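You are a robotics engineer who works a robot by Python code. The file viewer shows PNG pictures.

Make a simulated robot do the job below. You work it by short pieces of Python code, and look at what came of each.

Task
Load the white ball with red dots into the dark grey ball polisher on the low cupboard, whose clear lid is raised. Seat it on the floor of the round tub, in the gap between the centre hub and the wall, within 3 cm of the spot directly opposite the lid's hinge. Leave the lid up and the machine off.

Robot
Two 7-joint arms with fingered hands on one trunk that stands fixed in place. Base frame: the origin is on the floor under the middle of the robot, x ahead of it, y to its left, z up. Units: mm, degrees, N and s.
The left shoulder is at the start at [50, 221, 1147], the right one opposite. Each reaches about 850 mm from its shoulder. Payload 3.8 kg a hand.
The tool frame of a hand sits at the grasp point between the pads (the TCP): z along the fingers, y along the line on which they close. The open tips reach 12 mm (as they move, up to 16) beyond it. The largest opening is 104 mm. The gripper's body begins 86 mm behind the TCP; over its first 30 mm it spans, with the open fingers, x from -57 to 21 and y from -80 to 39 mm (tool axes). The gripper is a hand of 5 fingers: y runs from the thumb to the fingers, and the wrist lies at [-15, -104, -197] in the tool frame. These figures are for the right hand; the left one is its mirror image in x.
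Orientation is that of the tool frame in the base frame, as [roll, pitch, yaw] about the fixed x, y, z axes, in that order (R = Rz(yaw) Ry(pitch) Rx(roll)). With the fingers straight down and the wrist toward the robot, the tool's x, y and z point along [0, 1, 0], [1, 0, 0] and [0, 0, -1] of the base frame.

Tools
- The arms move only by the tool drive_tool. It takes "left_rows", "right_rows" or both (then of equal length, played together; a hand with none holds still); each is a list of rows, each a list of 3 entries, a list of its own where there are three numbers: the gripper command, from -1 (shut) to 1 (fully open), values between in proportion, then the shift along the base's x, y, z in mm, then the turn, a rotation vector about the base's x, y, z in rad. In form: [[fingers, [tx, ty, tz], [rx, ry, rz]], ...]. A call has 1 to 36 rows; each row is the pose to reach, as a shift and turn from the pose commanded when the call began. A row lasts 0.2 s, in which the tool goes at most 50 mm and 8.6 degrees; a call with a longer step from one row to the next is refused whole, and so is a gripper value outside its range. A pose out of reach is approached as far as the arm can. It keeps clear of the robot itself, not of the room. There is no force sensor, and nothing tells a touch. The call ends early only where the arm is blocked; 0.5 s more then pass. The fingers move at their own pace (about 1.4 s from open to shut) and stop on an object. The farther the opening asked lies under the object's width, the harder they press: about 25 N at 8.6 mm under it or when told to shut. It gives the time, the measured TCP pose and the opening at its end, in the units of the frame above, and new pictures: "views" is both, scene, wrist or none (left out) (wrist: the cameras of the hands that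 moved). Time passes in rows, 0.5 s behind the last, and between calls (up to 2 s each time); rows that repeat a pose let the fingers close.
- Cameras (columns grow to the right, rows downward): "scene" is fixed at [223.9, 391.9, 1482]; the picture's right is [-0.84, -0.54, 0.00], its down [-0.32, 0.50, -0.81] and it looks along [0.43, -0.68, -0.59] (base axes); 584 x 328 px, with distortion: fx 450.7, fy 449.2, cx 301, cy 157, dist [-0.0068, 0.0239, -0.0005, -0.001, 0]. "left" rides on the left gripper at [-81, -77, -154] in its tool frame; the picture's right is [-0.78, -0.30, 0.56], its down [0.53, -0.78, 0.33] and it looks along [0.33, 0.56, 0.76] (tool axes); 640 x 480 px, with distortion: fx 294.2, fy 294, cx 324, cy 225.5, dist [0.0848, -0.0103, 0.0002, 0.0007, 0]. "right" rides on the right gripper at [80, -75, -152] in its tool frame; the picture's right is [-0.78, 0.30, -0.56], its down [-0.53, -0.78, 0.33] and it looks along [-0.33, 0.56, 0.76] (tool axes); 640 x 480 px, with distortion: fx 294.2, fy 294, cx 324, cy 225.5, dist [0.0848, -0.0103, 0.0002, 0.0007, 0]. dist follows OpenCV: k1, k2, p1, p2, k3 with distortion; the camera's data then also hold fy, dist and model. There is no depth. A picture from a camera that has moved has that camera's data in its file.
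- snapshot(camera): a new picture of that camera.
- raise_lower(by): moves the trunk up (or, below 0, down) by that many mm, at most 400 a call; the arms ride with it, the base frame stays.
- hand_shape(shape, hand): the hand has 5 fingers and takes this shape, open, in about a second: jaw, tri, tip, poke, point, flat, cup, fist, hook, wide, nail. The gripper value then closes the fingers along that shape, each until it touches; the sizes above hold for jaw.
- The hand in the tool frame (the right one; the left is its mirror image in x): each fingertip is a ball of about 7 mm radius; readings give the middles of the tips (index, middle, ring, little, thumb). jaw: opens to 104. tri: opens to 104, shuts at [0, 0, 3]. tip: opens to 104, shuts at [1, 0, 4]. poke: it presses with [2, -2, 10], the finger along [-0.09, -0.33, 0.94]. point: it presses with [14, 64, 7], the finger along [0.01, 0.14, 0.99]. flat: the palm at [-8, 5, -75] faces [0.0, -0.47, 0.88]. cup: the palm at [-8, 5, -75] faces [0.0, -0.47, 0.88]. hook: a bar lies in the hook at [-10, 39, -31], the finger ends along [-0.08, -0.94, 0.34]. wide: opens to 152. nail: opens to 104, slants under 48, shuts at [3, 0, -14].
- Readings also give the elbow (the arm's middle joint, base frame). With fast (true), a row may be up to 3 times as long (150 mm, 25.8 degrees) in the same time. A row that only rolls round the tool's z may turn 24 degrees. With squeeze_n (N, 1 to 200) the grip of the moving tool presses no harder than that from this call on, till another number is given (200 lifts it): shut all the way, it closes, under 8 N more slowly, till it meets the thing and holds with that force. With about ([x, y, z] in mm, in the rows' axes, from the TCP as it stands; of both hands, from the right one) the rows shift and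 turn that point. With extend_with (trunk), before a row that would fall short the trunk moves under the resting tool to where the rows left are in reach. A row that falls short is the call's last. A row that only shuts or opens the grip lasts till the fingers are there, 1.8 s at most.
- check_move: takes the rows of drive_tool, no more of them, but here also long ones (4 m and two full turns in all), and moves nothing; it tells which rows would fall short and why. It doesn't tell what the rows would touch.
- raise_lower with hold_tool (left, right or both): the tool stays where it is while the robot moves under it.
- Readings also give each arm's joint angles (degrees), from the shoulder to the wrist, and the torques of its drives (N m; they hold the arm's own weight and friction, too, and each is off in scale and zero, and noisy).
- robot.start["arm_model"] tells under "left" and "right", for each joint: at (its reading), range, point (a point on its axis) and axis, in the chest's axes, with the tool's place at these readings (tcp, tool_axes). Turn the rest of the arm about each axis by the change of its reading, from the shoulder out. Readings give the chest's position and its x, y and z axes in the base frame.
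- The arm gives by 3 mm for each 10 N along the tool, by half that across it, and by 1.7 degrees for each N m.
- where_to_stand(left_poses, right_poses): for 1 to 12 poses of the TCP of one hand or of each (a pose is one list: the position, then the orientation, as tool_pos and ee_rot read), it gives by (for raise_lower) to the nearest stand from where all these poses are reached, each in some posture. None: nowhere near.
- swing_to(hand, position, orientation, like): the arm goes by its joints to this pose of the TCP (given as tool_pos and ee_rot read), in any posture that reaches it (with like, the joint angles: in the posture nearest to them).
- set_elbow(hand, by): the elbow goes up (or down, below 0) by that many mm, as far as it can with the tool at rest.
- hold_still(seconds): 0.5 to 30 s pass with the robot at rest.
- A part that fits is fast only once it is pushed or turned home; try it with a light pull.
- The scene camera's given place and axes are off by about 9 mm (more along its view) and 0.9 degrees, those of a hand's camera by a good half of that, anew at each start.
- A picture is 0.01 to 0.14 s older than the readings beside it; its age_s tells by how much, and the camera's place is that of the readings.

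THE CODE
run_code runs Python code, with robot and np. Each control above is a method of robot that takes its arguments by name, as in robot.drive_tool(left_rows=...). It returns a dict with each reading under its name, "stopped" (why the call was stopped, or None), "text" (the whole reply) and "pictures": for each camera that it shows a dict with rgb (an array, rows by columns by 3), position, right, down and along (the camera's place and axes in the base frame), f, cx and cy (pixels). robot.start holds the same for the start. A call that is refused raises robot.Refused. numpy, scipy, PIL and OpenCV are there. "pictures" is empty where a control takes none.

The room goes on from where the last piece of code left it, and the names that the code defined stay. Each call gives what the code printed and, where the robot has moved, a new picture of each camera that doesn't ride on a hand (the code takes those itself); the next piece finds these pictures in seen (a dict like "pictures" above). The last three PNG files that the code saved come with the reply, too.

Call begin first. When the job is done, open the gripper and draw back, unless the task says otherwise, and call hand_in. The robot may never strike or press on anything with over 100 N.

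Request:
begin()

```text
The code runs in /workdir/runs/start0.
t: 0.0
left_tool_pos: [578.9, 141.9, 1081.2]
left_ee_rot: [-179.9, 0.1, 90.1]
left_finger_gap: 103.7
left_shape: jaw
left_fingertips: [[-6.2, 58.0, 2.5], [10.9, 59.2, 3.6], [28.1, 59.9, -0.6], [43.4, 57.0, -19.7], [-0.9, -58.7, 2.2]]
left_joint angles: [82.3, 34.3, -47.4, 98.8, 49.6, -100.4, 44.3]
left_joint torques: [11.61, 1.42, 5.37, 1.99, -0.41, 0.46, 0.08]
left_elbow: [298.8, 369.6, 1096.0]
right_tool_pos: [474.5, -370.5, 1113.4]
right_ee_rot: [-180.0, -0.1, 90.1]
right_finger_gap: 103.7
right_shape: jaw
right_fingertips: [[5.7, 56.7, 3.1], [-10.6, 58.7, 4.1], [-28.2, 59.5, 0.0], [-43.0, 57.3, -18.7], [-0.3, -59.1, 1.3]]
right_joint angles: [55.2, 73.2, -11.6, 112.4, 74.3, -95.3, 24.8]
right_joint torques: [8.91, 7.41, 7.24, 0.29, -0.42, 0.66, 0.03]
right_elbow: [138.8, -497.8, 1107.2]
trunk travel left (down, up): [-225.0, 231.0]
chest position: [11.0, 0.3, 1152.6]
chest axes: [[0.99, 0.0004, -0.1411], [-0.0004, 1.0, 0.0001], [0.1411, 0.0, 0.99]]
at 0 s; pictures: scene
```

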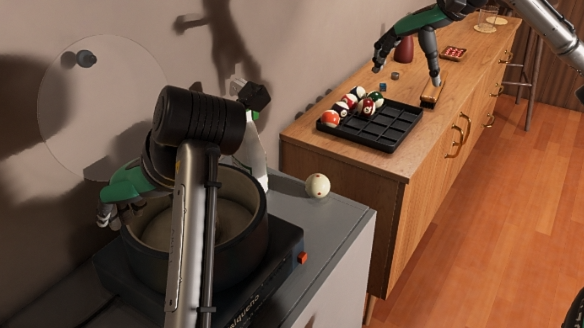

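```python
from PIL import Image
import json
print(robot.start.keys())
print(robot.start['arm_model'])
def save(p,name,s=1):
    im=Image.fromarray(np.asarray(p['rgb']).astype(np.uint8))
    if s!=1: im=im.resize((int(im.width*s),int(im.height*s)),Image.LANCZOS)
    im.save(name)
P={}
for c in ['scene','left','right']:
    r=robot.snapshot(camera=c)
    p=r['pictures'][c]
    P[c+'0']=p
    print(c,{k:v for k,v in p.items() if k!='rgb'})
    save(p,c+'.png',2 if c=='scene' else 1.5)
```

```text
dict_keys(['stopped', 'text', 't', 'left_tool_pos', 'left_ee_rot', 'left_finger_gap', 'left_shape', 'left_fingertips', 'left_joint angles', 'left_joint torques', 'left_elbow', 'right_tool_pos', 'right_ee_rot', 'right_finger_gap', 'right_shape', 'right_fingertips', 'right_joint angles', 'right_joint torques', 'right_elbow', 'trunk travel left (down, up)', 'chest position', 'chest axes', 'pictures', 'arm_model'])
{'left': {'at': [82.3, 34.28, -47.37, 98.81, 49.6, -100.35, 44.34], 'range': [[-66.0, 170.0], [-23.0, 147.0], [-147.0, 147.0], [2.0, 144.0], [-164.0, 164.0], [-115.0, 115.0], [-172.0, 172.0]], 'point': [[39.7, 152.1, 0.2], [39.7, 221.2, 0.2], [111.4, 270.5, -9.5], [293.6, 367.7, -13.9], [358.7, 309.3, 51.3], [441.2, 156.0, 190.8], [480.1, 156.0, 152.0]], 'axis': [[0.0, -1.0, 0.0001], [0.1338, 0.0001, 0.991], [-0.8189, -0.5632, 0.1106], [0.2796, -0.5596, -0.7802], [-0.3699, 0.687, -0.6254], [-0.4935, -0.7156, -0.4943], [-0.7079, 0.0003, 0.7063]], 'slides': [False, False, False, False, False, False, False], 'tcp': [572.2, 141.0, 10.2], 'tool_axes': [[-0.0002, 1.0, -0.0006], [0.9901, 0.0003, 0.1403], [0.1403, -0.0005, -0.9901]]}, 'right': {'at': [55.24, 73.16, -11.63, 112.44, 74.3, -95.33, 24.84], 'range': [[-66.0, 170.0], [-23.0, 147.0], [-147.0, 147.0], [2.0, 144.0], [-164.0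, 164.0], [-115.0, 115.0], [-172.0, 172.0]], 'point': [[39.7, -152.0, 0.2], [39.7, -221.0, 0.2], [60.5, -304.9, -14.2], [130.4, -498.8, -27.4], [205.0, -480.3, 50.0], [332.5, -386.8, 207.3], [371.4, -386.8, 168.4]], 'axis': [[0.0, -1.0, 0.0001], [-0.5699, 0.0, -0.8217], [0.238, -0.9571, -0.165], [-0.6555, -0.2837, 0.6999], [0.5716, 0.4193, 0.7053], [0.2977, -0.907, 0.2979], [0.7082, 0.0005, -0.7061]], 'slides': [False, False, False, False, False, False, False], 'tcp': [463.6, -371.7, 26.7], 'tool_axes': [[-0.0012, 1.0, -0.0005], [0.9901, 0.0013, 0.1406], [0.1406, -0.0003, -0.9901]]}}
scene {'position': array([ 223.9,  391.9, 1482. ]), 'right': array([-0.8428, -0.5382,  0.    ]), 'down': array([-0.3177,  0.4975, -0.8072]), 'along': array([ 0.4344, -0.6803, -0.5903]), 'f': 450.7, 'cx': 301.0, 'cy': 157.0, 'fy': 449.2, 'dist': array([-0.0068,  0.0239, -0.0005, -0.001 ,  0.    ]), 'model': 'radial', 'age_s': 0.041}
left {'position': array([ 502.8,   58.7, 1235.8]), 'right': array([-0.2955, -0.7771, -0.5557]), 'down': array([-0.7777,  0.5335, -0.3324]), 'along': array([ 0.5547,  0.334 , -0.762 ]), 'f': 294.2, 'cx': 324.0, 'cy': 225.5, 'fy': 294.0, 'dist': array([ 0.0848, -0.0103,  0.0002,  0.0007,  0.    ]), 'model': 'radial', 'age_s': 0.022}
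right {'position': array([ 399. , -292.2, 1266.3]), 'right': array([ 0.2972, -0.7753,  0.5572]), 'down': array([-0.776 , -0.5362, -0.3321]), 'along': array([ 0.5563, -0.3337, -0.7611]), 'f': 294.2, 'cx': 324.0, 'cy': 225.5, 'fy': 294.0, 'dist': array([ 0.0848, -0.0103,  0.0002,  0.0007,  0.    ]), 'model': 'radial', 'age_s': 0.028}
at 0 s; pictures: scene.png, left.png, right.png
```

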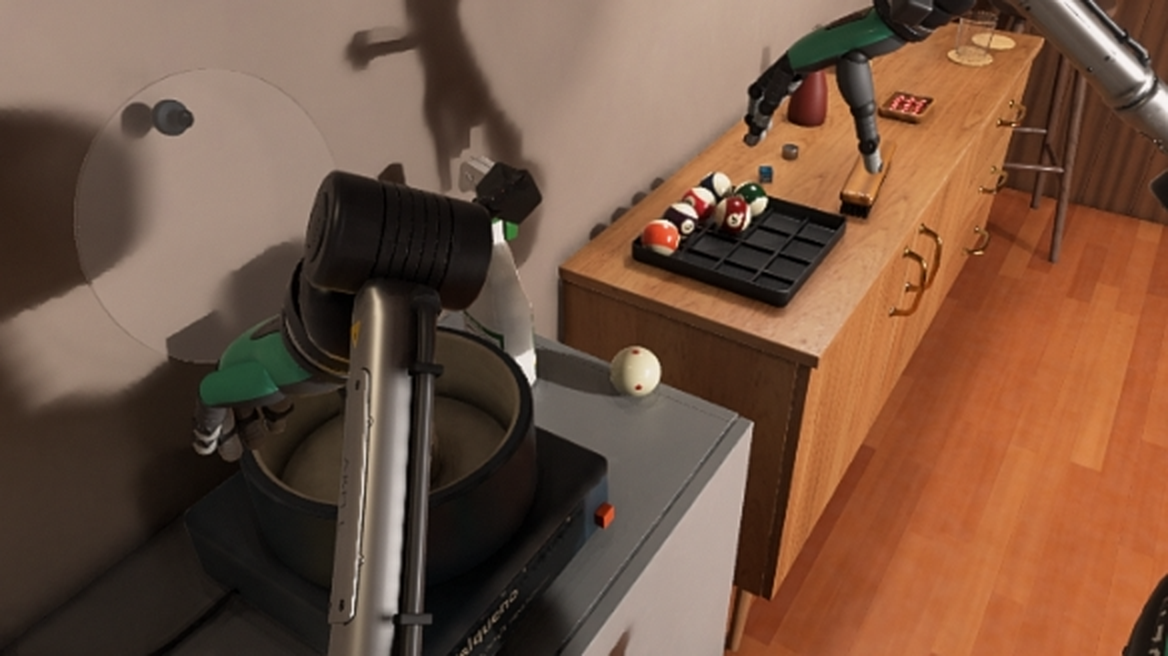

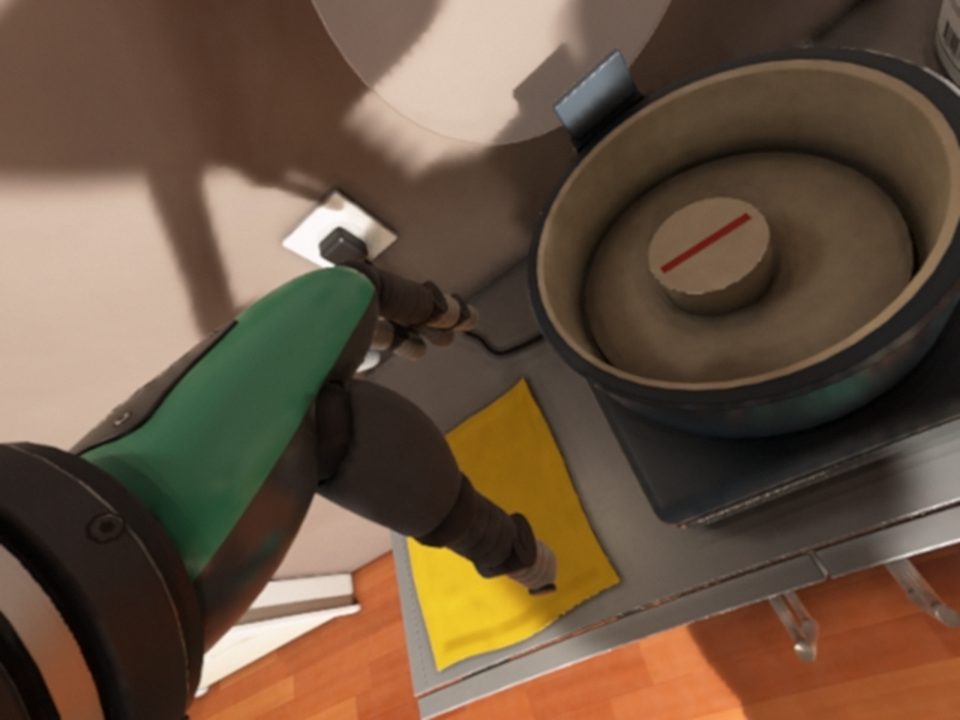

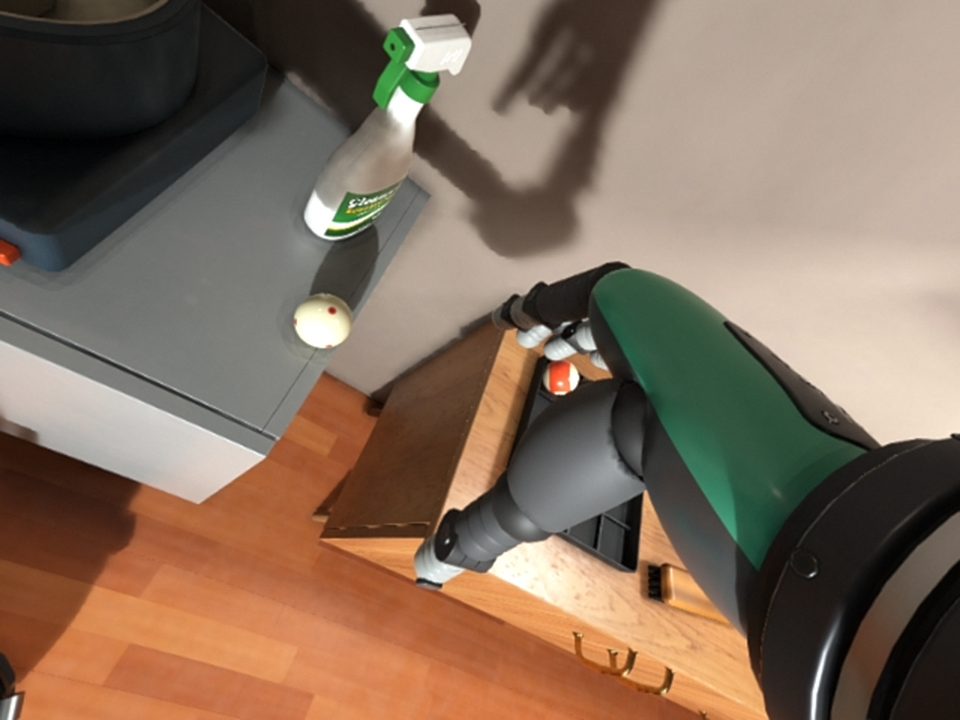

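```python
import cv2
from scipy.spatial.transform import Rotation as Rot
from scipy.optimize import least_squares
def K(p): return np.array([[p['f'],0,p['cx']],[0,p['fy'],p['cy']],[0,0,1.]])
def Rc(p):
    M=np.array([p['right'],p['down'],p['along']]).T
    return M
def ray(p,u,v):
    x=cv2.undistortPoints(np.array([[[u,v]]],float),K(p),np.array(p['dist'],float))[0,0]
    d=Rc(p)@np.array([x[0],x[1],1]); return np.array(p['position'],float),d/np.linalg.norm(d)
def proj(p,X):
    X=np.atleast_2d(np.array(X,float)); c=(X-p['position'])@Rc(p)
    return cv2.projectPoints(c,np.zeros(3),np.zeros(3),K(p),np.array(p['dist'],float))[0][:,0]
def tri(obs):
    A=np.zeros((3,3));b=np.zeros(3);rs=[]
    for p,u,v in obs:
        o,d=ray(p,u,v);M=np.eye(3)-np.outer(d,d);A+=M;b+=M@o;rs.append((o,M))
    X=np.linalg.solve(A,b);return X,[round(float(np.linalg.norm(M@(X-o))),1) for o,M in rs]
def atz(p,u,v,z):
    o,d=ray(p,u,v);return o+d*(z-o[2])/d[2]
def crop(p,box,name,s=4):
    im=Image.fromarray(np.asarray(p['rgb']).astype(np.uint8)).crop(box)
    im.resize((im.width*s,im.height*s),Image.BICUBIC).save(name)
X,e=tri([(P['scene0'],317.3,185.2),(P['right0'],214.7,213.7)])
print(X,e)
for c in ['scene0','right0']: print(np.linalg.norm(X-P[c]['position']))
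crop(P['right0'],(175,175,255,255),'a.png',8)
crop(P['scene0'],(277,145,357,225),'b.png',8)
crop(P['left0'],(320,0,640,320),'c.png',3)
```

```text
[ 625.0524989  -305.26224163  813.8523485 ] [0.8, 0.8]
1045.648030044116
505.94390179481763
at 0 s; pictures: a.png, b.png, c.png
```

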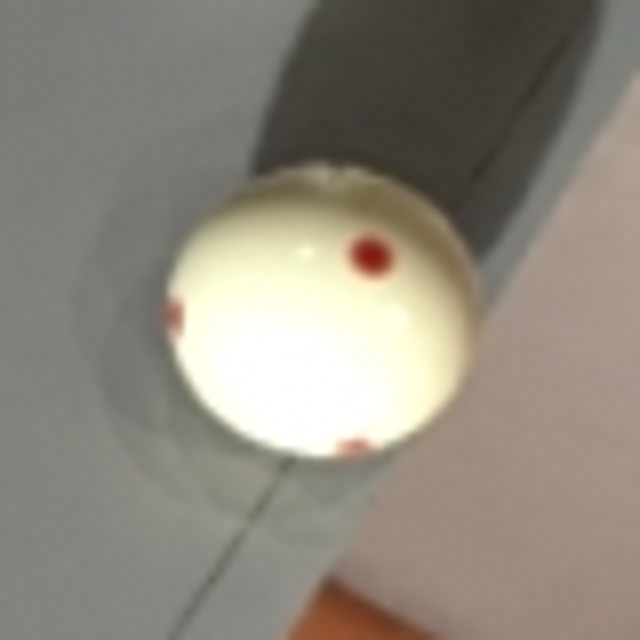

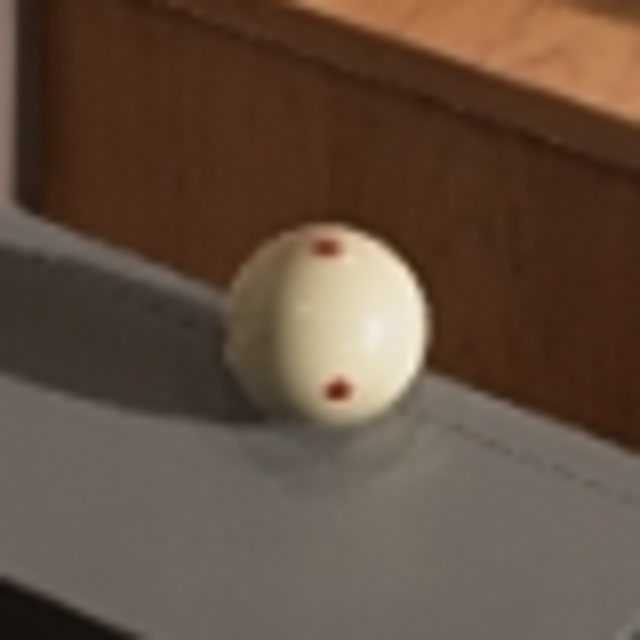

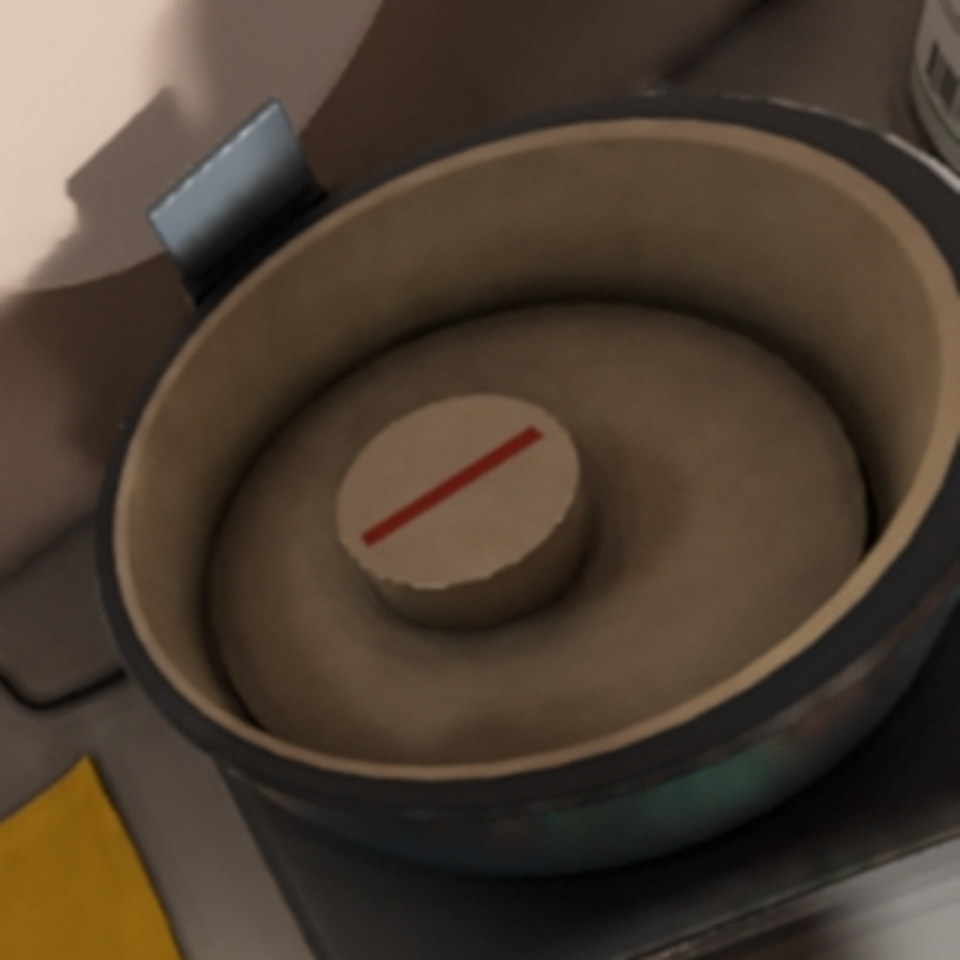

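```python
def Rof(rpy): return Rot.from_euler('xyz',rpy,degrees=True)
state={'r':robot.start}
def pose(h):
    r=state['r']; return np.array(r[h+'_tool_pos'],float),Rof(r[h+'_ee_rot'])
def mkrows(d,rv,g,step=35,astep=6):
    d=np.array(d,float);rv=np.array(rv,float)
    n=int(max(1,np.ceil(np.linalg.norm(d)/step),np.ceil(np.degrees(np.linalg.norm(rv))/astep)))
    return [[g,list(map(float,d*(i+1)/n)),list(map(float,rv*(i+1)/n))] for i in range(n)]
def show(r,h):
    print('t',r['t'],'stopped',r['stopped'])
    for k in ['tool_pos','ee_rot','finger_gap','joint angles','elbow','fingertips','joint torques']: print('  ',k,r[h+'_'+k])
    print('   chest',r['chest position'])
def mv(h,d,rv=(0,0,0),g=1,step=35,astep=6,views='both',**kw):
    r=robot.drive_tool(**{h+'_rows':mkrows(d,rv,g,step,astep)},views=views,**kw)
    state['r']=r; show(r,h); return r
def snap(c,name):
    p=robot.snapshot(camera=c)['pictures'][c];P[name]=p;return p
r=mv('left',[0,-110,50]); snap('left','left1'); save(P['left1'],'a.png',1.5)
r=mv('left',[-80,330,30]); snap('left','left2'); save(P['left2'],'b.png',1.5)
snap('scene','scene1'); save(P['scene1'],'c.png',2)
```

```text
t 1.4 stopped None
   tool_pos [581.3, 29.7, 1131.5]
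   ee_rot [-179.9, 0.0, 90.2]
   finger_gap 103.7
   joint angles [92.9, 15.3, -51.5, 85.5, 45.8, -105.9, 49.5]
   elbow [336.5, 276.3, 1138.4]
   fingertips [[-6.2, 58.0, 2.5], [10.9, 59.2, 3.6], [28.1, 59.9, -0.6], [43.4, 57.0, -19.7], [-0.9, -58.7, 2.2]]
   joint torques [12.07, 1.02, 5.29, 2.22, -0.48, 0.49, 0.11]
   chest [11.0, 0.5, 1152.6]
t 3.9 stopped None
   tool_pos [499.5, 360.6, 1161.6]
   ee_rot [180.0, 0.2, 90.1]
   finger_gap 103.7
   joint angles [83.6, 68.1, -34.8, 102.7, 74.6, -99.1, 24.6]
   elbow [178.2, 485.7, 1141.9]
   fingertips [[-6.2, 58.0, 2.5], [10.9, 59.2, 3.6], [28.1, 59.9, -0.6], [43.4, 57.0, -19.7], [-0.9, -58.7, 2.2]]
   joint torques [8.13, 2.54, 5.03, 0.99, -0.32, 0.5, 0.12]
   chest [10.9, 0.5, 1152.6]
at 4 s; pictures: scene, a.png, b.png, c.png
```

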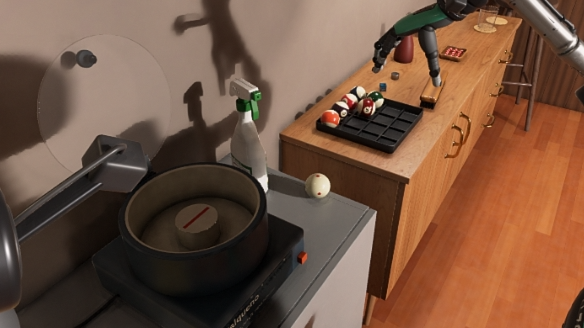

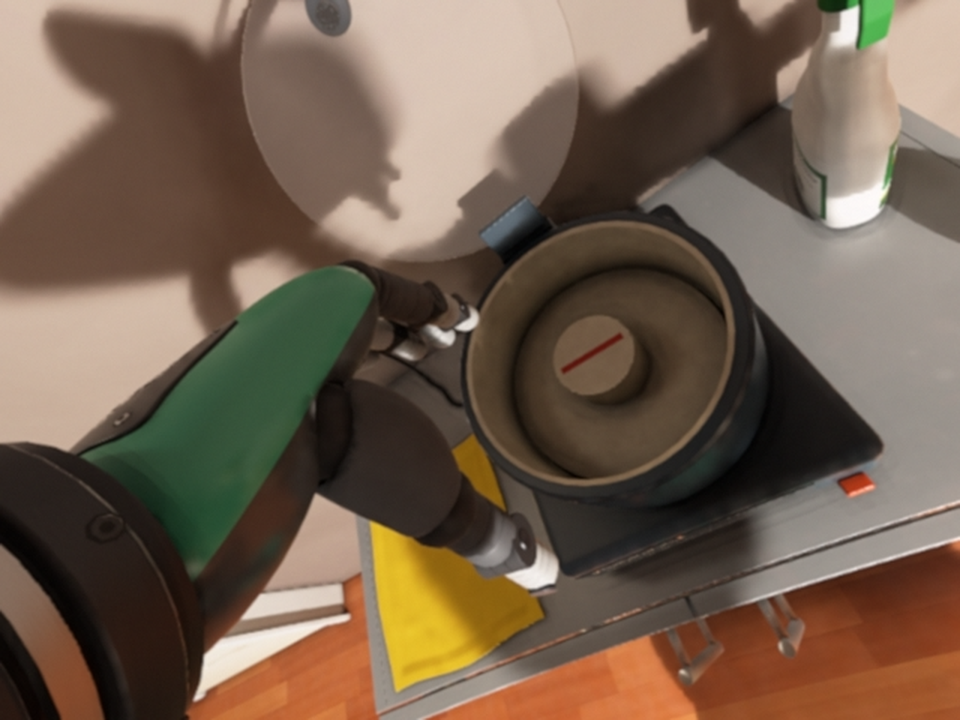

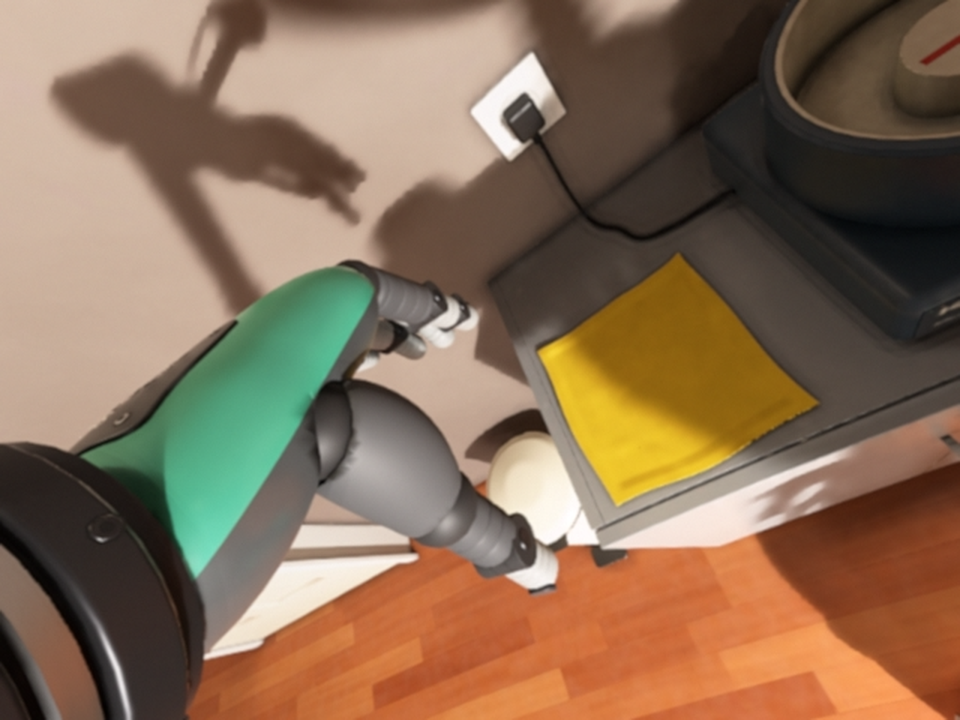

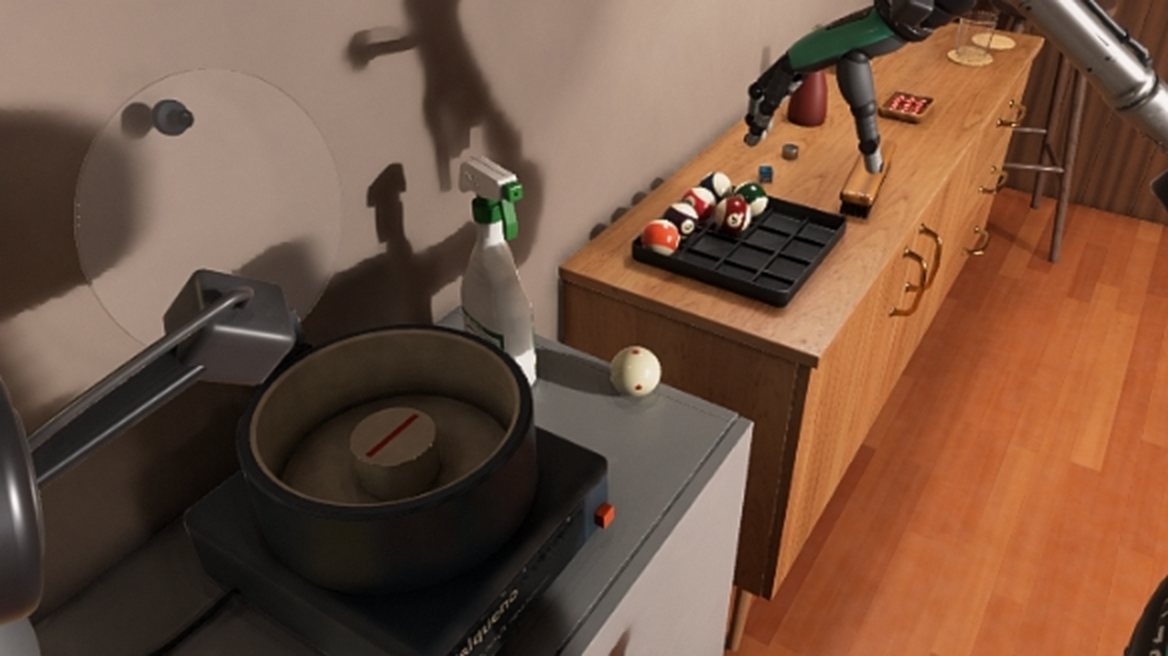

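```python
crop(P['left1'],(290,110,530,350),'a.png',4)
crop(P['scene1'],(100,140,300,320),'b.png',5)
crop(P['left2'],(480,0,640,160),'c.png',5)
```

```text
at 4 s; pictures: a.png, b.png, c.png
```

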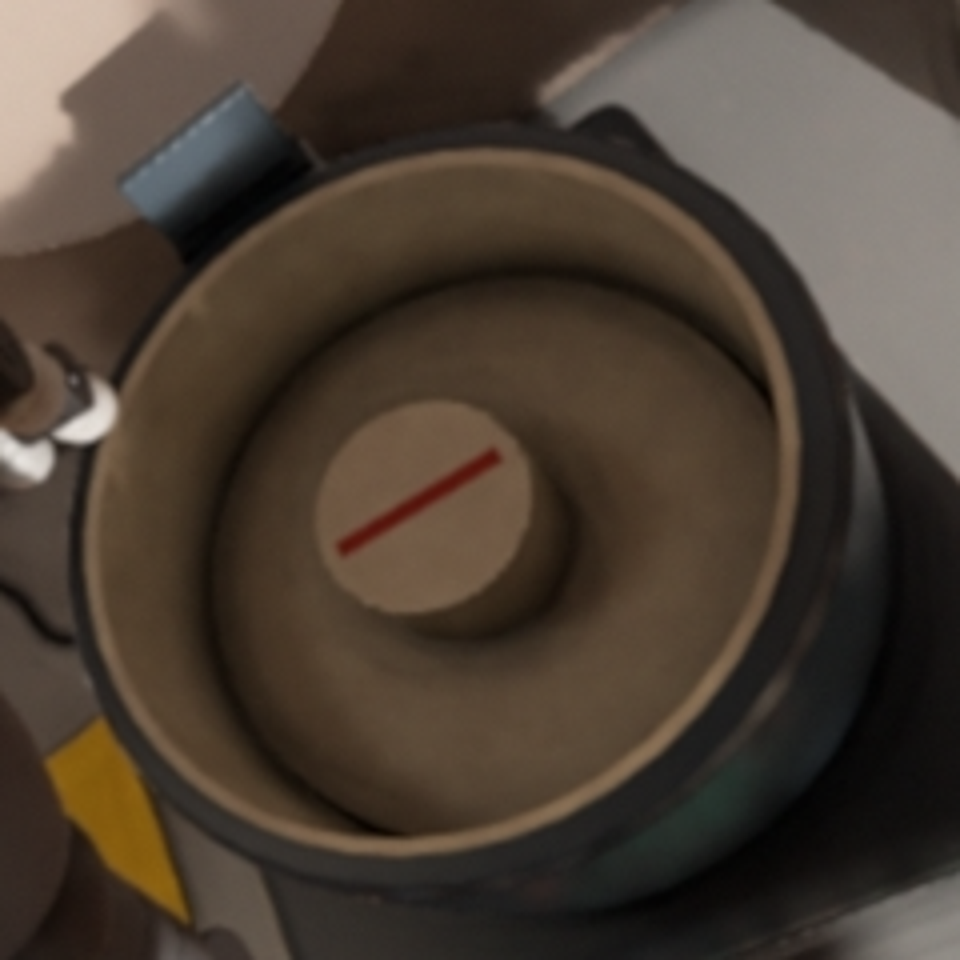

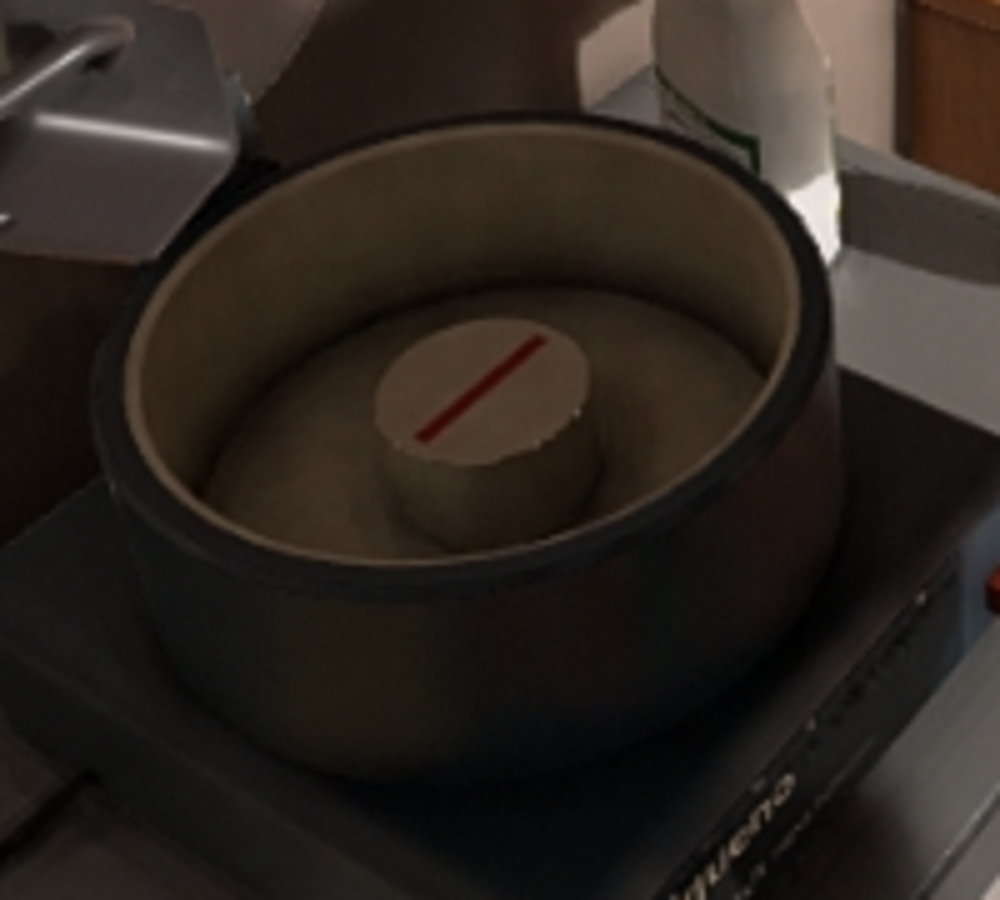

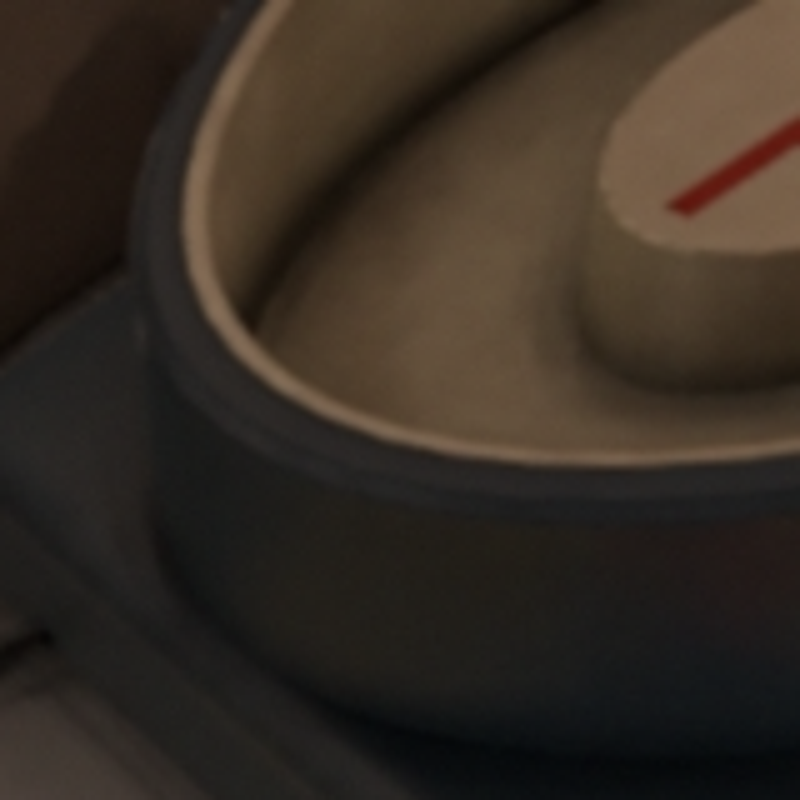

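```python
def L0(u,v): return (P['left0'],320+(u+.5)/3-.5,(v+.5)/3-.5)
def L1(u,v): return (P['left1'],290+(u+.5)/4-.5,110+(v+.5)/4-.5)
def S1(u,v): return (P['scene1'],100+(u+.5)/5-.5,140+(v+.5)/5-.5)
def L2(u,v): return (P['left2'],480+(u+.5)/5-.5,(v+.5)/5-.5)
print('stripeL',tri([L0(365,542),L1(340,551),L2(678,212)]),tri([L0(365,542),L1(340,551),L2(678,212),S1(421,439)]))
print('stripeR',tri([L0(540,431),L1(499,454)]),tri([L0(540,431),L1(499,454),S1(543,339)]))
print('hingeL',tri([L0(150,212),L1(120,187)]))
print('hingeR',tri([L0(274,99),L1(243,84)]))
def fitc(obs,x0):
    def f(x):
        return [np.linalg.norm(atz(*o,x[2])[:2]-x[:2])-x[3] for o in obs]
    s=least_squares(f,x0);return s.x.round(1),np.round(s.fun,1)
rim=[L0(*q) for q in [(113,540),(160,385),(300,232),(480,138),(650,118),(800,150),(910,225),(940,500),(850,620),(700,718),(470,780),(300,760),(170,670)]]+\
    [L1(*q) for q in [(85,560),(130,385),(280,215),(470,149),(640,180),(760,300),(799,450),(760,630),(620,790),(420,856),(250,822),(130,710)]]+\
    [L2(*q) for q in [(184,220),(220,80),(240,365),(400,445),(600,466),(780,457)]]
print('rim',fitc(rim,[680,0,950,120]))
rims=[S1(*q) for q in [(125,390),(180,260),(330,162),(520,123),(700,160),(800,290),(740,440),(600,528),(420,566),(250,543),(150,465)]]
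print('rim+scene',fitc(rim+rims,[680,0,950,120]))
floor=[L0(*q) for q in [(208,600),(250,460),(400,340),(590,300),(760,345),(868,490),(235,700)]]+[L1(*q) for q in [(210,580),(250,420),(380,300),(530,272),(680,315),(760,395),(260,750),(370,825)]]+[L2(*q) for q in [(260,310),(380,140),(560,15)]]
print('floor',fitc(floor,[680,0,860,120]))
hub=[L0(*q) for q in [(337,505),(380,430),(480,394),(560,420),(581,470),(540,545),(440,587),(365,565)]]+[L1(*q) for q in [(316,520),(350,438),(440,400),(510,430),(533,490),(490,580),(410,612),(340,582)]]+[L2(*q) for q in [(600,170),(660,65),(640,235),(750,253)]]
print('hub',fitc(hub,[680,0,900,40]))
hubb=[L0(*q) for q in [(400,612),(470,630),(550,600),(588,545)]]+[L1(*q) for q in [(430,632),(480,637),(540,610),(572,540)]]+[L2(*q) for q in [(585,320),(640,378),(720,393),(790,385)]]
print('hubbase',fitc(hubb,[680,0,860,40]))
```

```text
stripeL (array([677.05004989,  42.90062907, 944.71675484]), [0.5, 0.4, 0.2]) (array([677.83269571,  43.12322777, 943.296897  ]), [0.8, 0.5, 0.8, 1.1])
stripeR (array([674.95765109, -16.07844565, 949.01843424]), [0.4, 0.4]) (array([678.35188724, -16.29133087, 942.25603087]), [1.5, 1.1, 0.9])
hingeL (array([ 804.18476723,   39.26283425, 1012.59467762]), [0.0, 0.0])
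hingeR (array([ 809.55604093,  -12.80433087, 1009.21607059]), [0.1, 0.1])
rim (array([677.5,  13.2, 975.3, 108.5]), array([ 0.3, -0.9,  1.3,  3.8,  0.8, -1. , -1. ,  0.8,  1.2,  0.4, -0.1,
       -0.8, -2.9,  0.9, -2.4, -1.7, -0.4,  0.2, -1.2, -1.5, -0.4,  0.5,
        0.2,  0.4,  0.4,  0.4,  0.4,  1.2,  0.7,  0.1,  0.4]))
rim+scene (array([678.4,  13.2, 973.6, 109.2]), array([ 0.1, -0.9,  1.6,  4.2,  1.2, -0.7, -0.8,  0.9,  1.2,  0.2, -0.4,
       -1.2, -3.2,  1.2, -2.3, -1.8, -0.8, -0.2, -1.6, -1.9, -0.7,  0.3,
        0.2,  0.6,  0.7, -0.8, -0.3, -0.2, -0.8, -1.3, -0.8,  1.5,  1.3,
       -0.6, -0.7, -0.2,  0.6,  2. ,  1. ,  0.5,  1.8,  1.2]))
floor (array([677.1,  14. , 907. , 100.4]), array([-2.2, -0.2, -0.4, -1. , -0.9,  0.9,  0.1, -1.5,  2.1,  3.2,  0.1,
        0.1, -0.4,  2.1, -0.2, -1. ,  0.8, -1.5]))
hub (array([677.7,  13.1, 944.3,  35.7]), array([-0.8,  0.2, -0. ,  0.5,  0.8,  0.4,  0.2, -1.1,  0.3, -0.2, -0.6,
       -0.3, -0.4, -1. , -0.1,  0.4,  0.2,  0.5,  0.5,  0.4]))
hubbase (array([677.5,  12.1, 900.4,  34.4]), array([-0.5, -0.4,  0.1,  0.8,  0.4, -0.2, -0.1, -0.7,  0.2, -0.2,  0.4,
        0.2]))
at 4 s; pictures: none, as the robot has not moved
```

```python
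R0=lambda u,v:(P['right0'],u/1.5,v/1.5)
SS=lambda u,v:(P['scene1'],u/2,v/2)
LL=lambda u,v:(P['left1'],u/1.5,v/1.5)
print('nozzle',tri([R0(394,46),SS(517,192)]))
print('collar',tri([R0(416,85),SS(488,210)]))
print('cupboard corner',tri([R0(277,438),SS(753,422)]))
print('switch',tri([R0(5,252),SS(604,515),LL(857,485)]))
print('sideboard corner',tri([R0(322,538),SS(817,360)]))
print('orange ball',tri([R0(561,377),SS(660,237)]))
print('knob',tri([LL(328,14),SS(175,118)]))
print('cup back corner',atz(*R0(430,195),785))
print('bottle base',atz(*R0(340,238),785),atz(*R0(305,212),785),atz(*LL(845,227),785))
print(robot.where_to_stand(right_poses=[[625,-305,814,180,0,180],[625,-305,1050,180,0,180],[609,13,1050,180,0,180],[609,13,930,180,0,180]])['text'])
r=robot.hand_shape(shape='tri',hand='right');state['r']=r;show(r,'right')
save(snap('right','right1'),'a.png',1.5)
```

```text
nozzle (array([ 726.77159845, -237.4591537 , 1048.07428269]), [0.1, 0.1])
collar (array([ 783.16536244, -257.40586655,  999.00042932]), [1.5, 1.5])
cupboard corner (array([ 496.71566115, -335.03330975,  779.60442951]), [11.9, 11.9])
switch (array([534.55878625, -95.32048796, 820.36574905]), [5.3, 1.9, 5.8])
sideboard corner (array([ 441.64835633, -402.4282858 ,  841.77170734]), [2.1, 2.1])
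orange ball (array([ 795.7805783 , -670.07332704,  752.11957784]), [1.0, 1.0])
knob (array([ 859.49175342,   15.6683607 , 1187.84766733]), [2.0, 2.0])
cup back corner [ 909.71626134 -334.51105145  785.        ]
bottle base [ 749.95364223 -269.97636131  785.        ] [ 752.18587199 -222.56057208  785.        ] [ 735.09578944 -226.88688194  785.        ]
by: None
t 4.8 stopped None
   tool_pos [474.3, -370.4, 1113.4]
   ee_rot [-180.0, -0.1, 90.1]
   finger_gap 101.9
   joint angles [55.3, 73.1, -11.7, 112.4, 74.3, -95.4, 24.8]
   elbow [140.5, -499.9, 1107.2]
   fingertips [[10.0, 58.2, 2.9], [-9.5, 58.4, 4.0], [-25.9, -7.6, -52.2], [-36.8, -8.6, -55.8], [-0.3, -59.1, 1.3]]
   joint torques [9.05, 7.42, 7.06, 0.22, -0.42, 0.66, 0.01]
   chest [10.9, 0.4, 1152.6]
at 5 s; pictures: scene, a.png
```

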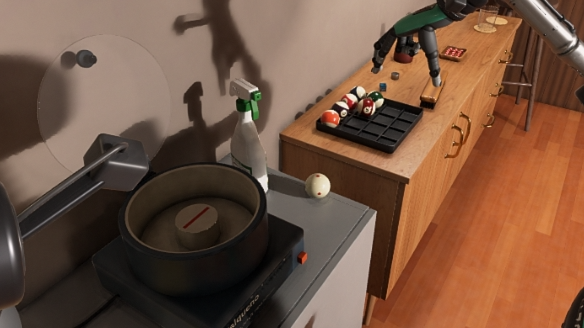

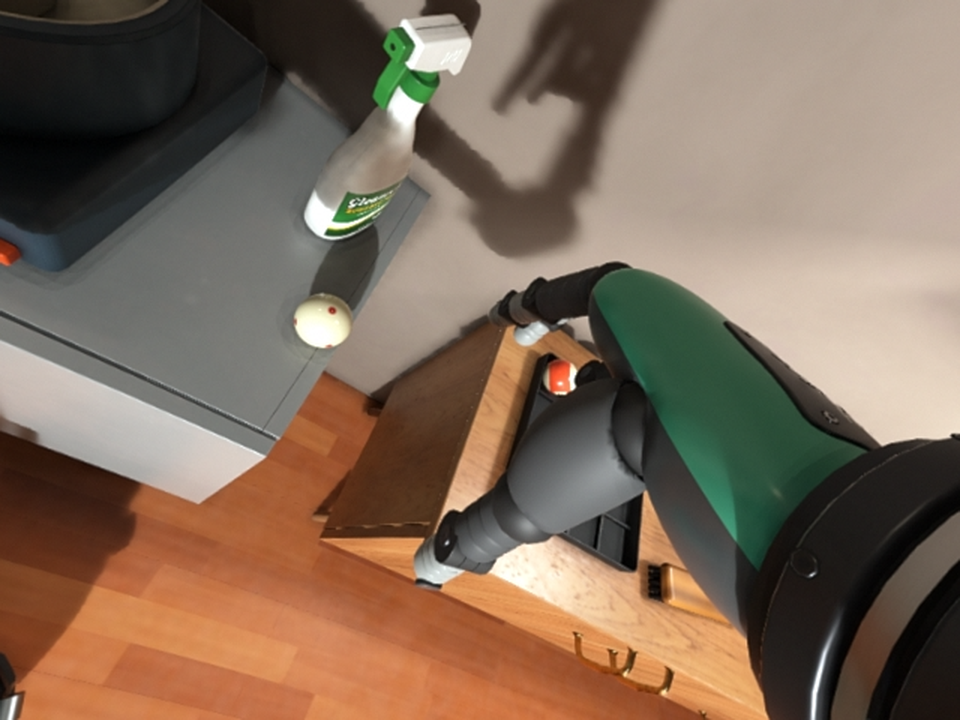

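```python
AM=robot.start['arm_model']
def fk(h,q,cp=None,ca=None,full=False):
    m=AM[h]; R=np.eye(3);t=np.zeros(3);pts=[]
    for i in range(7):
        a=np.array(m['axis'][i]);p=np.array(m['point'][i])
        pts.append(R@p+t)
        Ri=Rot.from_rotvec(a/np.linalg.norm(a)*np.radians(q[i]-m['at'][i])).as_matrix()
        t=t+R@(p-Ri@p);R=R@Ri
    cp=np.array(state['r']['chest position'] if cp is None else cp);C=np.array(state['r']['chest axes'] if ca is None else ca).T
    pos=cp+C@(R@np.array(m['tcp'])+t);Rt=C@R@np.array(m['tool_axes']).T
    if full: return pos,Rt,[cp+C@p for p in pts]
    return pos,Rt
print(fk('right',state['r']['right_joint angles'],full=True))
for nm,p in [('ball',[625,-305,814]),('aboveball',[625,-305,1040]),('abovetub',[609,13,1040]),('tub',[609,13,930])]:
    for yaw in [90,120,150,165,180]:
        print(nm,yaw,robot.where_to_stand(right_poses=[p+[180,0,yaw]])['text'])
```

```text
(array([ 473.62511206, -371.1830049 , 1113.39953637]), array([[-1.96930081e-03,  1.00002082e+00, -1.83791854e-03],
       [ 9.99998855e-01,  2.01037523e-03, -2.96264680e-04],
       [-3.18961782e-04, -1.83812197e-03, -1.00002200e+00]]), [array([  50.2312, -151.6   , 1147.2003]), array([  50.23120715, -220.6       , 1147.20029898]), array([  68.87527128, -304.47345959, 1129.97127102]), array([ 136.40788884, -498.29503244, 1106.95156771]), array([ 221.18794353, -479.81121099, 1173.04726422]), array([ 369.59330048, -386.35796003, 1310.82734534]), array([ 402.556517  , -386.33426554, 1266.7843176 ])])
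ball 90 by: 0.0
ball 120 by: -100.0
ball 150 by: -200.0
ball 165 by: -200.0
ball 180 by: -200.0
aboveball 90 by: 0.0
aboveball 120 by: 0.0
aboveball 150 by: -100.0
aboveball 165 by: None
aboveball 180 by: None
abovetub 90 by: 0.0
abovetub 120 by: 0.0
abovetub 150 by: -100.0
abovetub 165 by: -100.0
abovetub 180 by: -100.0
tub 90 by: -100.0
tub 120 by: -100.0
tub 150 by: -100.0
tub 165 by: -200.0
tub 180 by: -200.0
at 5 s; pictures: scene
```

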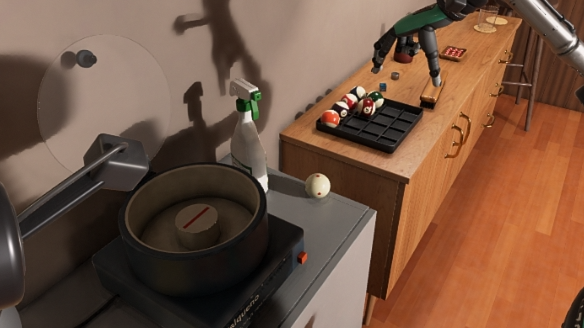

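```python
r=robot.raise_lower(by=-150);state['r']=r;print(r['text'])
save(snap('right','right2'),'a.png',1.5)
```

```text
t: 7.2
left_tool_pos: [498.3, 360.0, 1013.3]
left_ee_rot: [179.7, -0.1, 90.0]
left_finger_gap: 103.7
left_shape: jaw
left_fingertips: [[-6.2, 58.0, 2.5], [10.9, 59.2, 3.6], [28.1, 59.9, -0.6], [43.4, 57.0, -19.7], [-0.9, -58.7, 2.2]]
left_joint angles: [84.9, 66.5, -12.0, 111.5, 75.1, -112.1, 26.4]
left_joint torques: [6.57, 4.37, 4.05, 0.75, -0.28, 0.71, 0.07]
left_elbow: [233.2, 486.2, 944.6]
right_tool_pos: [472.3, -372.1, 964.7]
right_ee_rot: [-180.0, 0.3, 89.9]
right_finger_gap: 101.9
right_shape: tri
right_fingertips: [[10.0, 58.2, 2.9], [-9.5, 58.4, 4.0], [-25.0, -7.7, -55.4], [-37.5, -8.1, -61.1], [-0.5, -59.9, 1.2]]
right_joint angles: [47.8, 77.5, 16.0, 120.9, 81.9, -100.8, 27.0]
right_joint torques: [6.4, 9.22, 6.05, -0.77, -0.51, 0.73, 0.06]
right_elbow: [163.8, -507.8, 934.6]
trunk travel left (down, up): [-75.0, 381.0]
chest position: [74.1, -0.1, 987.5]
chest axes: [[0.9316, 0.0, -0.3634], [0.0, 1.0, 0.0001], [0.3634, -0.0001, 0.9316]]
at 7 s; pictures: scene, a.png
```

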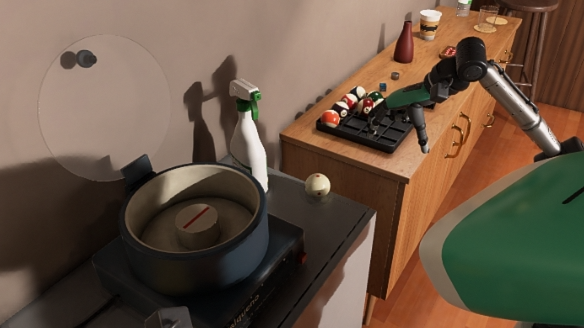

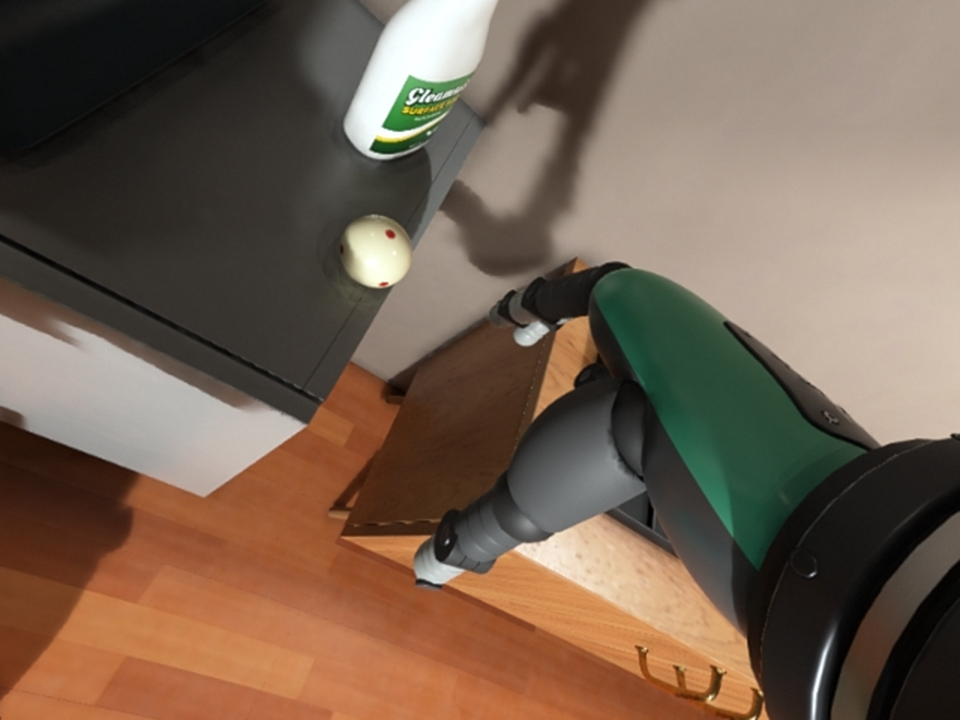

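```python
def Rt(yaw,lean=0,side=0):
    # fingers down; lean: wrist leans to +x ; side: wrist leans to +y
    return Rot.from_euler('y',lean,degrees=True)*Rot.from_euler('x',-side,degrees=True)*Rof([180,0,yaw])
def ik(h,p,R,q0=None):
    q0=np.array(state['r'][h+'_joint angles'] if q0 is None else q0,float)
    rg=np.array(AM[h]['range']);Rm=R.as_matrix()
    def f(q):
        a,b=fk(h,q); u,_,vt=np.linalg.svd(b)
        return np.r_[a-p,200*Rot.from_matrix(Rm@(u@vt).T).as_rotvec(),0.02*(q-q0)]
    s=least_squares(f,np.clip(q0,rg[:,0]+1,rg[:,1]-1),bounds=(rg[:,0],rg[:,1]))
    return s.x.round(0),round(np.linalg.norm(s.fun[:6]),1)
for nm,p in [('ball',[625,-305,814]),('aboveball',[625,-305,930]),('mid',[560,-200,1040]),('abovetub',[609,13,1030]),('tub',[609,13,930])]:
    for yaw,lean in [(90,0),(120,0),(150,0),(175,0),(175,10)]:
        print(nm,yaw,lean,ik('right',np.array(p),Rt(yaw,lean)))
def rowsto(h,wps,g):
    p0,R0_=pose(h)
    return [[g,list(map(float,np.array(p)-p0)),list(map(float,(R*R0_.inv()).as_rotvec()))] for p,R in wps]
wps=[([625,-305,930],Rt(120)),([625,-305,814],Rt(120)),([625,-305,900],Rt(120)),([570,-260,1040],Rt(120)),([609,13,1040],Rt(175)),([609,13,930],Rt(175)),([609,13,930],Rt(175,10)),([615,13,1040],Rt(175,10))]
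print(robot.check_move(right_rows=rowsto('right',wps,0))['text'])
```

```text
ball 90 0 (array([ 63.,  50., -20., 106.,  48., -90.,  25.]), np.float64(0.0))
ball 120 0 (array([ 63.,  49., -16.,  97.,  66., -86., -10.]), np.float64(0.0))
ball 150 0 (array([ 71.,  43., -16.,  81.,  77., -97., -43.]), np.float64(0.0))
ball 175 0 (array([  80.,   36.,  -18.,   65.,   79., -110.,  -69.]), np.float64(0.0))
ball 175 10 (array([  89.,   33.,  -25.,   50.,   80., -115.,  -69.]), np.float64(0.1))
aboveball 90 0 (array([  83.,   46.,  -23.,   99.,   52., -103.,   23.]), np.float64(0.0))
aboveball 120 0 (array([  83.,   45.,  -18.,   90.,   67., -100.,   -8.]), np.float64(0.0))
aboveball 150 0 (array([  89.,   39.,  -17.,   74.,   77., -109.,  -39.]), np.float64(0.0))
aboveball 175 0 (array([ 101.,   38.,  -30.,   57.,   88., -115.,  -64.]), np.float64(0.1))
aboveball 175 10 (array([ 114.,   36.,  -55.,   39.,  103., -115.,  -66.]), np.float64(0.1))
mid 90 0 (array([ 110.,   42.,  -41.,  103.,   66., -115.,   43.]), np.float64(0.0))
mid 120 0 (array([ 100.,   35.,  -24.,   98.,   70., -115.,   13.]), np.float64(0.0))
mid 150 0 (array([ 102.,   33.,  -22.,   86.,   84., -115.,  -14.]), np.float64(0.0))
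mid 175 0 (array([ 110.,   35.,  -34.,   74.,  101., -115.,  -37.]), np.float64(0.0))
mid 175 10 (array([ 118.,   36.,  -49.,   63.,  112., -115.,  -36.]), np.float64(0.1))
abovetub 90 0 (array([ 113.,    4.,  -45.,   79.,   42., -115.,   49.]), np.float64(0.0))
abovetub 120 0 (array([ 109.,    7.,  -38.,   80.,   53., -106.,   22.]), np.float64(0.0))
abovetub 150 0 (array([ 108.,    5.,  -33.,   70.,   66., -104.,   -8.]), np.float64(0.0))
abovetub 175 0 (array([ 112.,    0.,  -28.,   54.,   73., -109.,  -35.]), np.float64(0.0))
abovetub 175 10 (array([ 118.,   -5.,  -24.,   37.,   71., -113.,  -37.]), np.float64(0.1))
tub 90 0 (array([  97.,    7.,  -46.,   91.,   34., -112.,   51.]), np.float64(0.0))
tub 120 0 (array([  94.,   12.,  -41.,   92.,   48., -101.,   24.]), np.float64(0.0))
tub 150 0 (array([ 94.,  11., -36.,  83.,  64., -98.,  -7.]), np.float64(0.0))
tub 175 0 (array([  96.,    6.,  -32.,   70.,   73., -103.,  -34.]), np.float64(0.0))
tub 175 10 (array([ 100.,    1.,  -29.,   57.,   74., -108.,  -34.]), np.float64(0.0))
every row is in reach
right fingertips at the last pose, as now bent (base frame): [[612.0, 72.0, 1036.0], [630.0, 71.0, 1032.0], [650.0, 4.0, 1088.0], [663.0, 2.0, 1092.0], [611.0, -46.0, 1037.0]]
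at 7 s; pictures: scene
```

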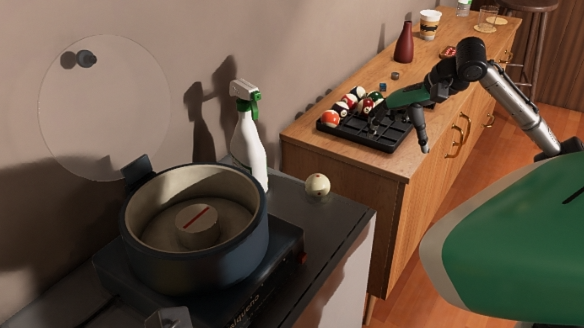

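```python
cmd={}
def goto(h,p,R,g=1,step=30,astep=6,views='none',quiet=False,**kw):
    p0,R0_=pose(h)
    d=np.array(p,float)-p0; rv=(R*R0_.inv()).as_rotvec()
    r=robot.drive_tool(**{h+'_rows':mkrows(d,rv,g,step,astep)},views=views,**kw)
    state['r']=r
    if quiet: print(r['stopped'],r[h+'_tool_pos'],r[h+'_ee_rot'],r[h+'_finger_gap'])
    else: show(r,h)
    return r
def rsnap(name,h='right'):
    r=robot.snapshot(camera=h);p=r['pictures'][h];P[name]=p;p['tool']=pose(h);return p
goto('right',[560,-340,930],Rt(90));robot.hold_still(seconds=0.5);save(rsnap('r3'),'a.png',1.5)
goto('right',[580,-330,930],Rt(125));robot.hold_still(seconds=0.5);save(rsnap('r4'),'b.png',1.5)
goto('right',[615,-305,915],Rt(155));robot.hold_still(seconds=0.5);save(rsnap('r5'),'c.png',1.5)
```

```text
t 8.6 stopped None
   tool_pos [561.9, -341.0, 928.1]
   ee_rot [-179.9, -0.1, 90.1]
   finger_gap 101.9
   joint angles [77.9, 66.2, -21.3, 110.9, 69.0, -97.4, 27.8]
   elbow [235.4, -483.3, 921.2]
   fingertips [[10.0, 58.2, 2.9], [-9.5, 58.4, 4.0], [-25.0, -7.7, -55.4], [-37.5, -8.1, -61.1], [-0.5, -59.9, 1.2]]
   joint torques [9.75, 5.85, 7.38, 0.7, -0.44, 0.71, 0.08]
   chest [77.8, -0.8, 982.7]
t 10.8 stopped None
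   tool_pos [578.4, -328.1, 929.3]
   ee_rot [179.8, -0.1, 125.3]
   finger_gap 101.9
   joint angles [80.5, 59.6, -20.0, 97.0, 83.7, -96.2, -9.6]
   elbow [262.0, -468.1, 910.4]
   fingertips [[10.0, 58.2, 2.9], [-9.5, 58.4, 4.0], [-25.0, -7.7, -55.4], [-37.5, -8.1, -61.1], [-0.5, -59.9, 1.2]]
   joint torques [10.89, 4.65, 6.59, 1.83, -0.08, 0.77, 0.06]
   chest [77.7, -0.8, 982.7]
t 12.8 stopped None
   tool_pos [616.4, -306.8, 915.4]
   ee_rot [-179.7, -0.1, 154.9]
   finger_gap 101.9
   joint angles [90.9, 46.1, -26.5, 75.6, 87.8, -104.6, -41.2]
   elbow [322.6, -420.2, 917.0]
   fingertips [[10.0, 58.2, 2.9], [-9.5, 58.4, 4.0], [-25.0, -7.7, -55.4], [-37.5, -8.1, -61.1], [-0.5, -59.9, 1.2]]
   joint torques [14.79, 3.08, 5.61, 3.07, 0.47, 0.51, 0.03]
   chest [77.8, -0.8, 982.7]
at 13 s; pictures: scene, a.png, b.png, c.png
```

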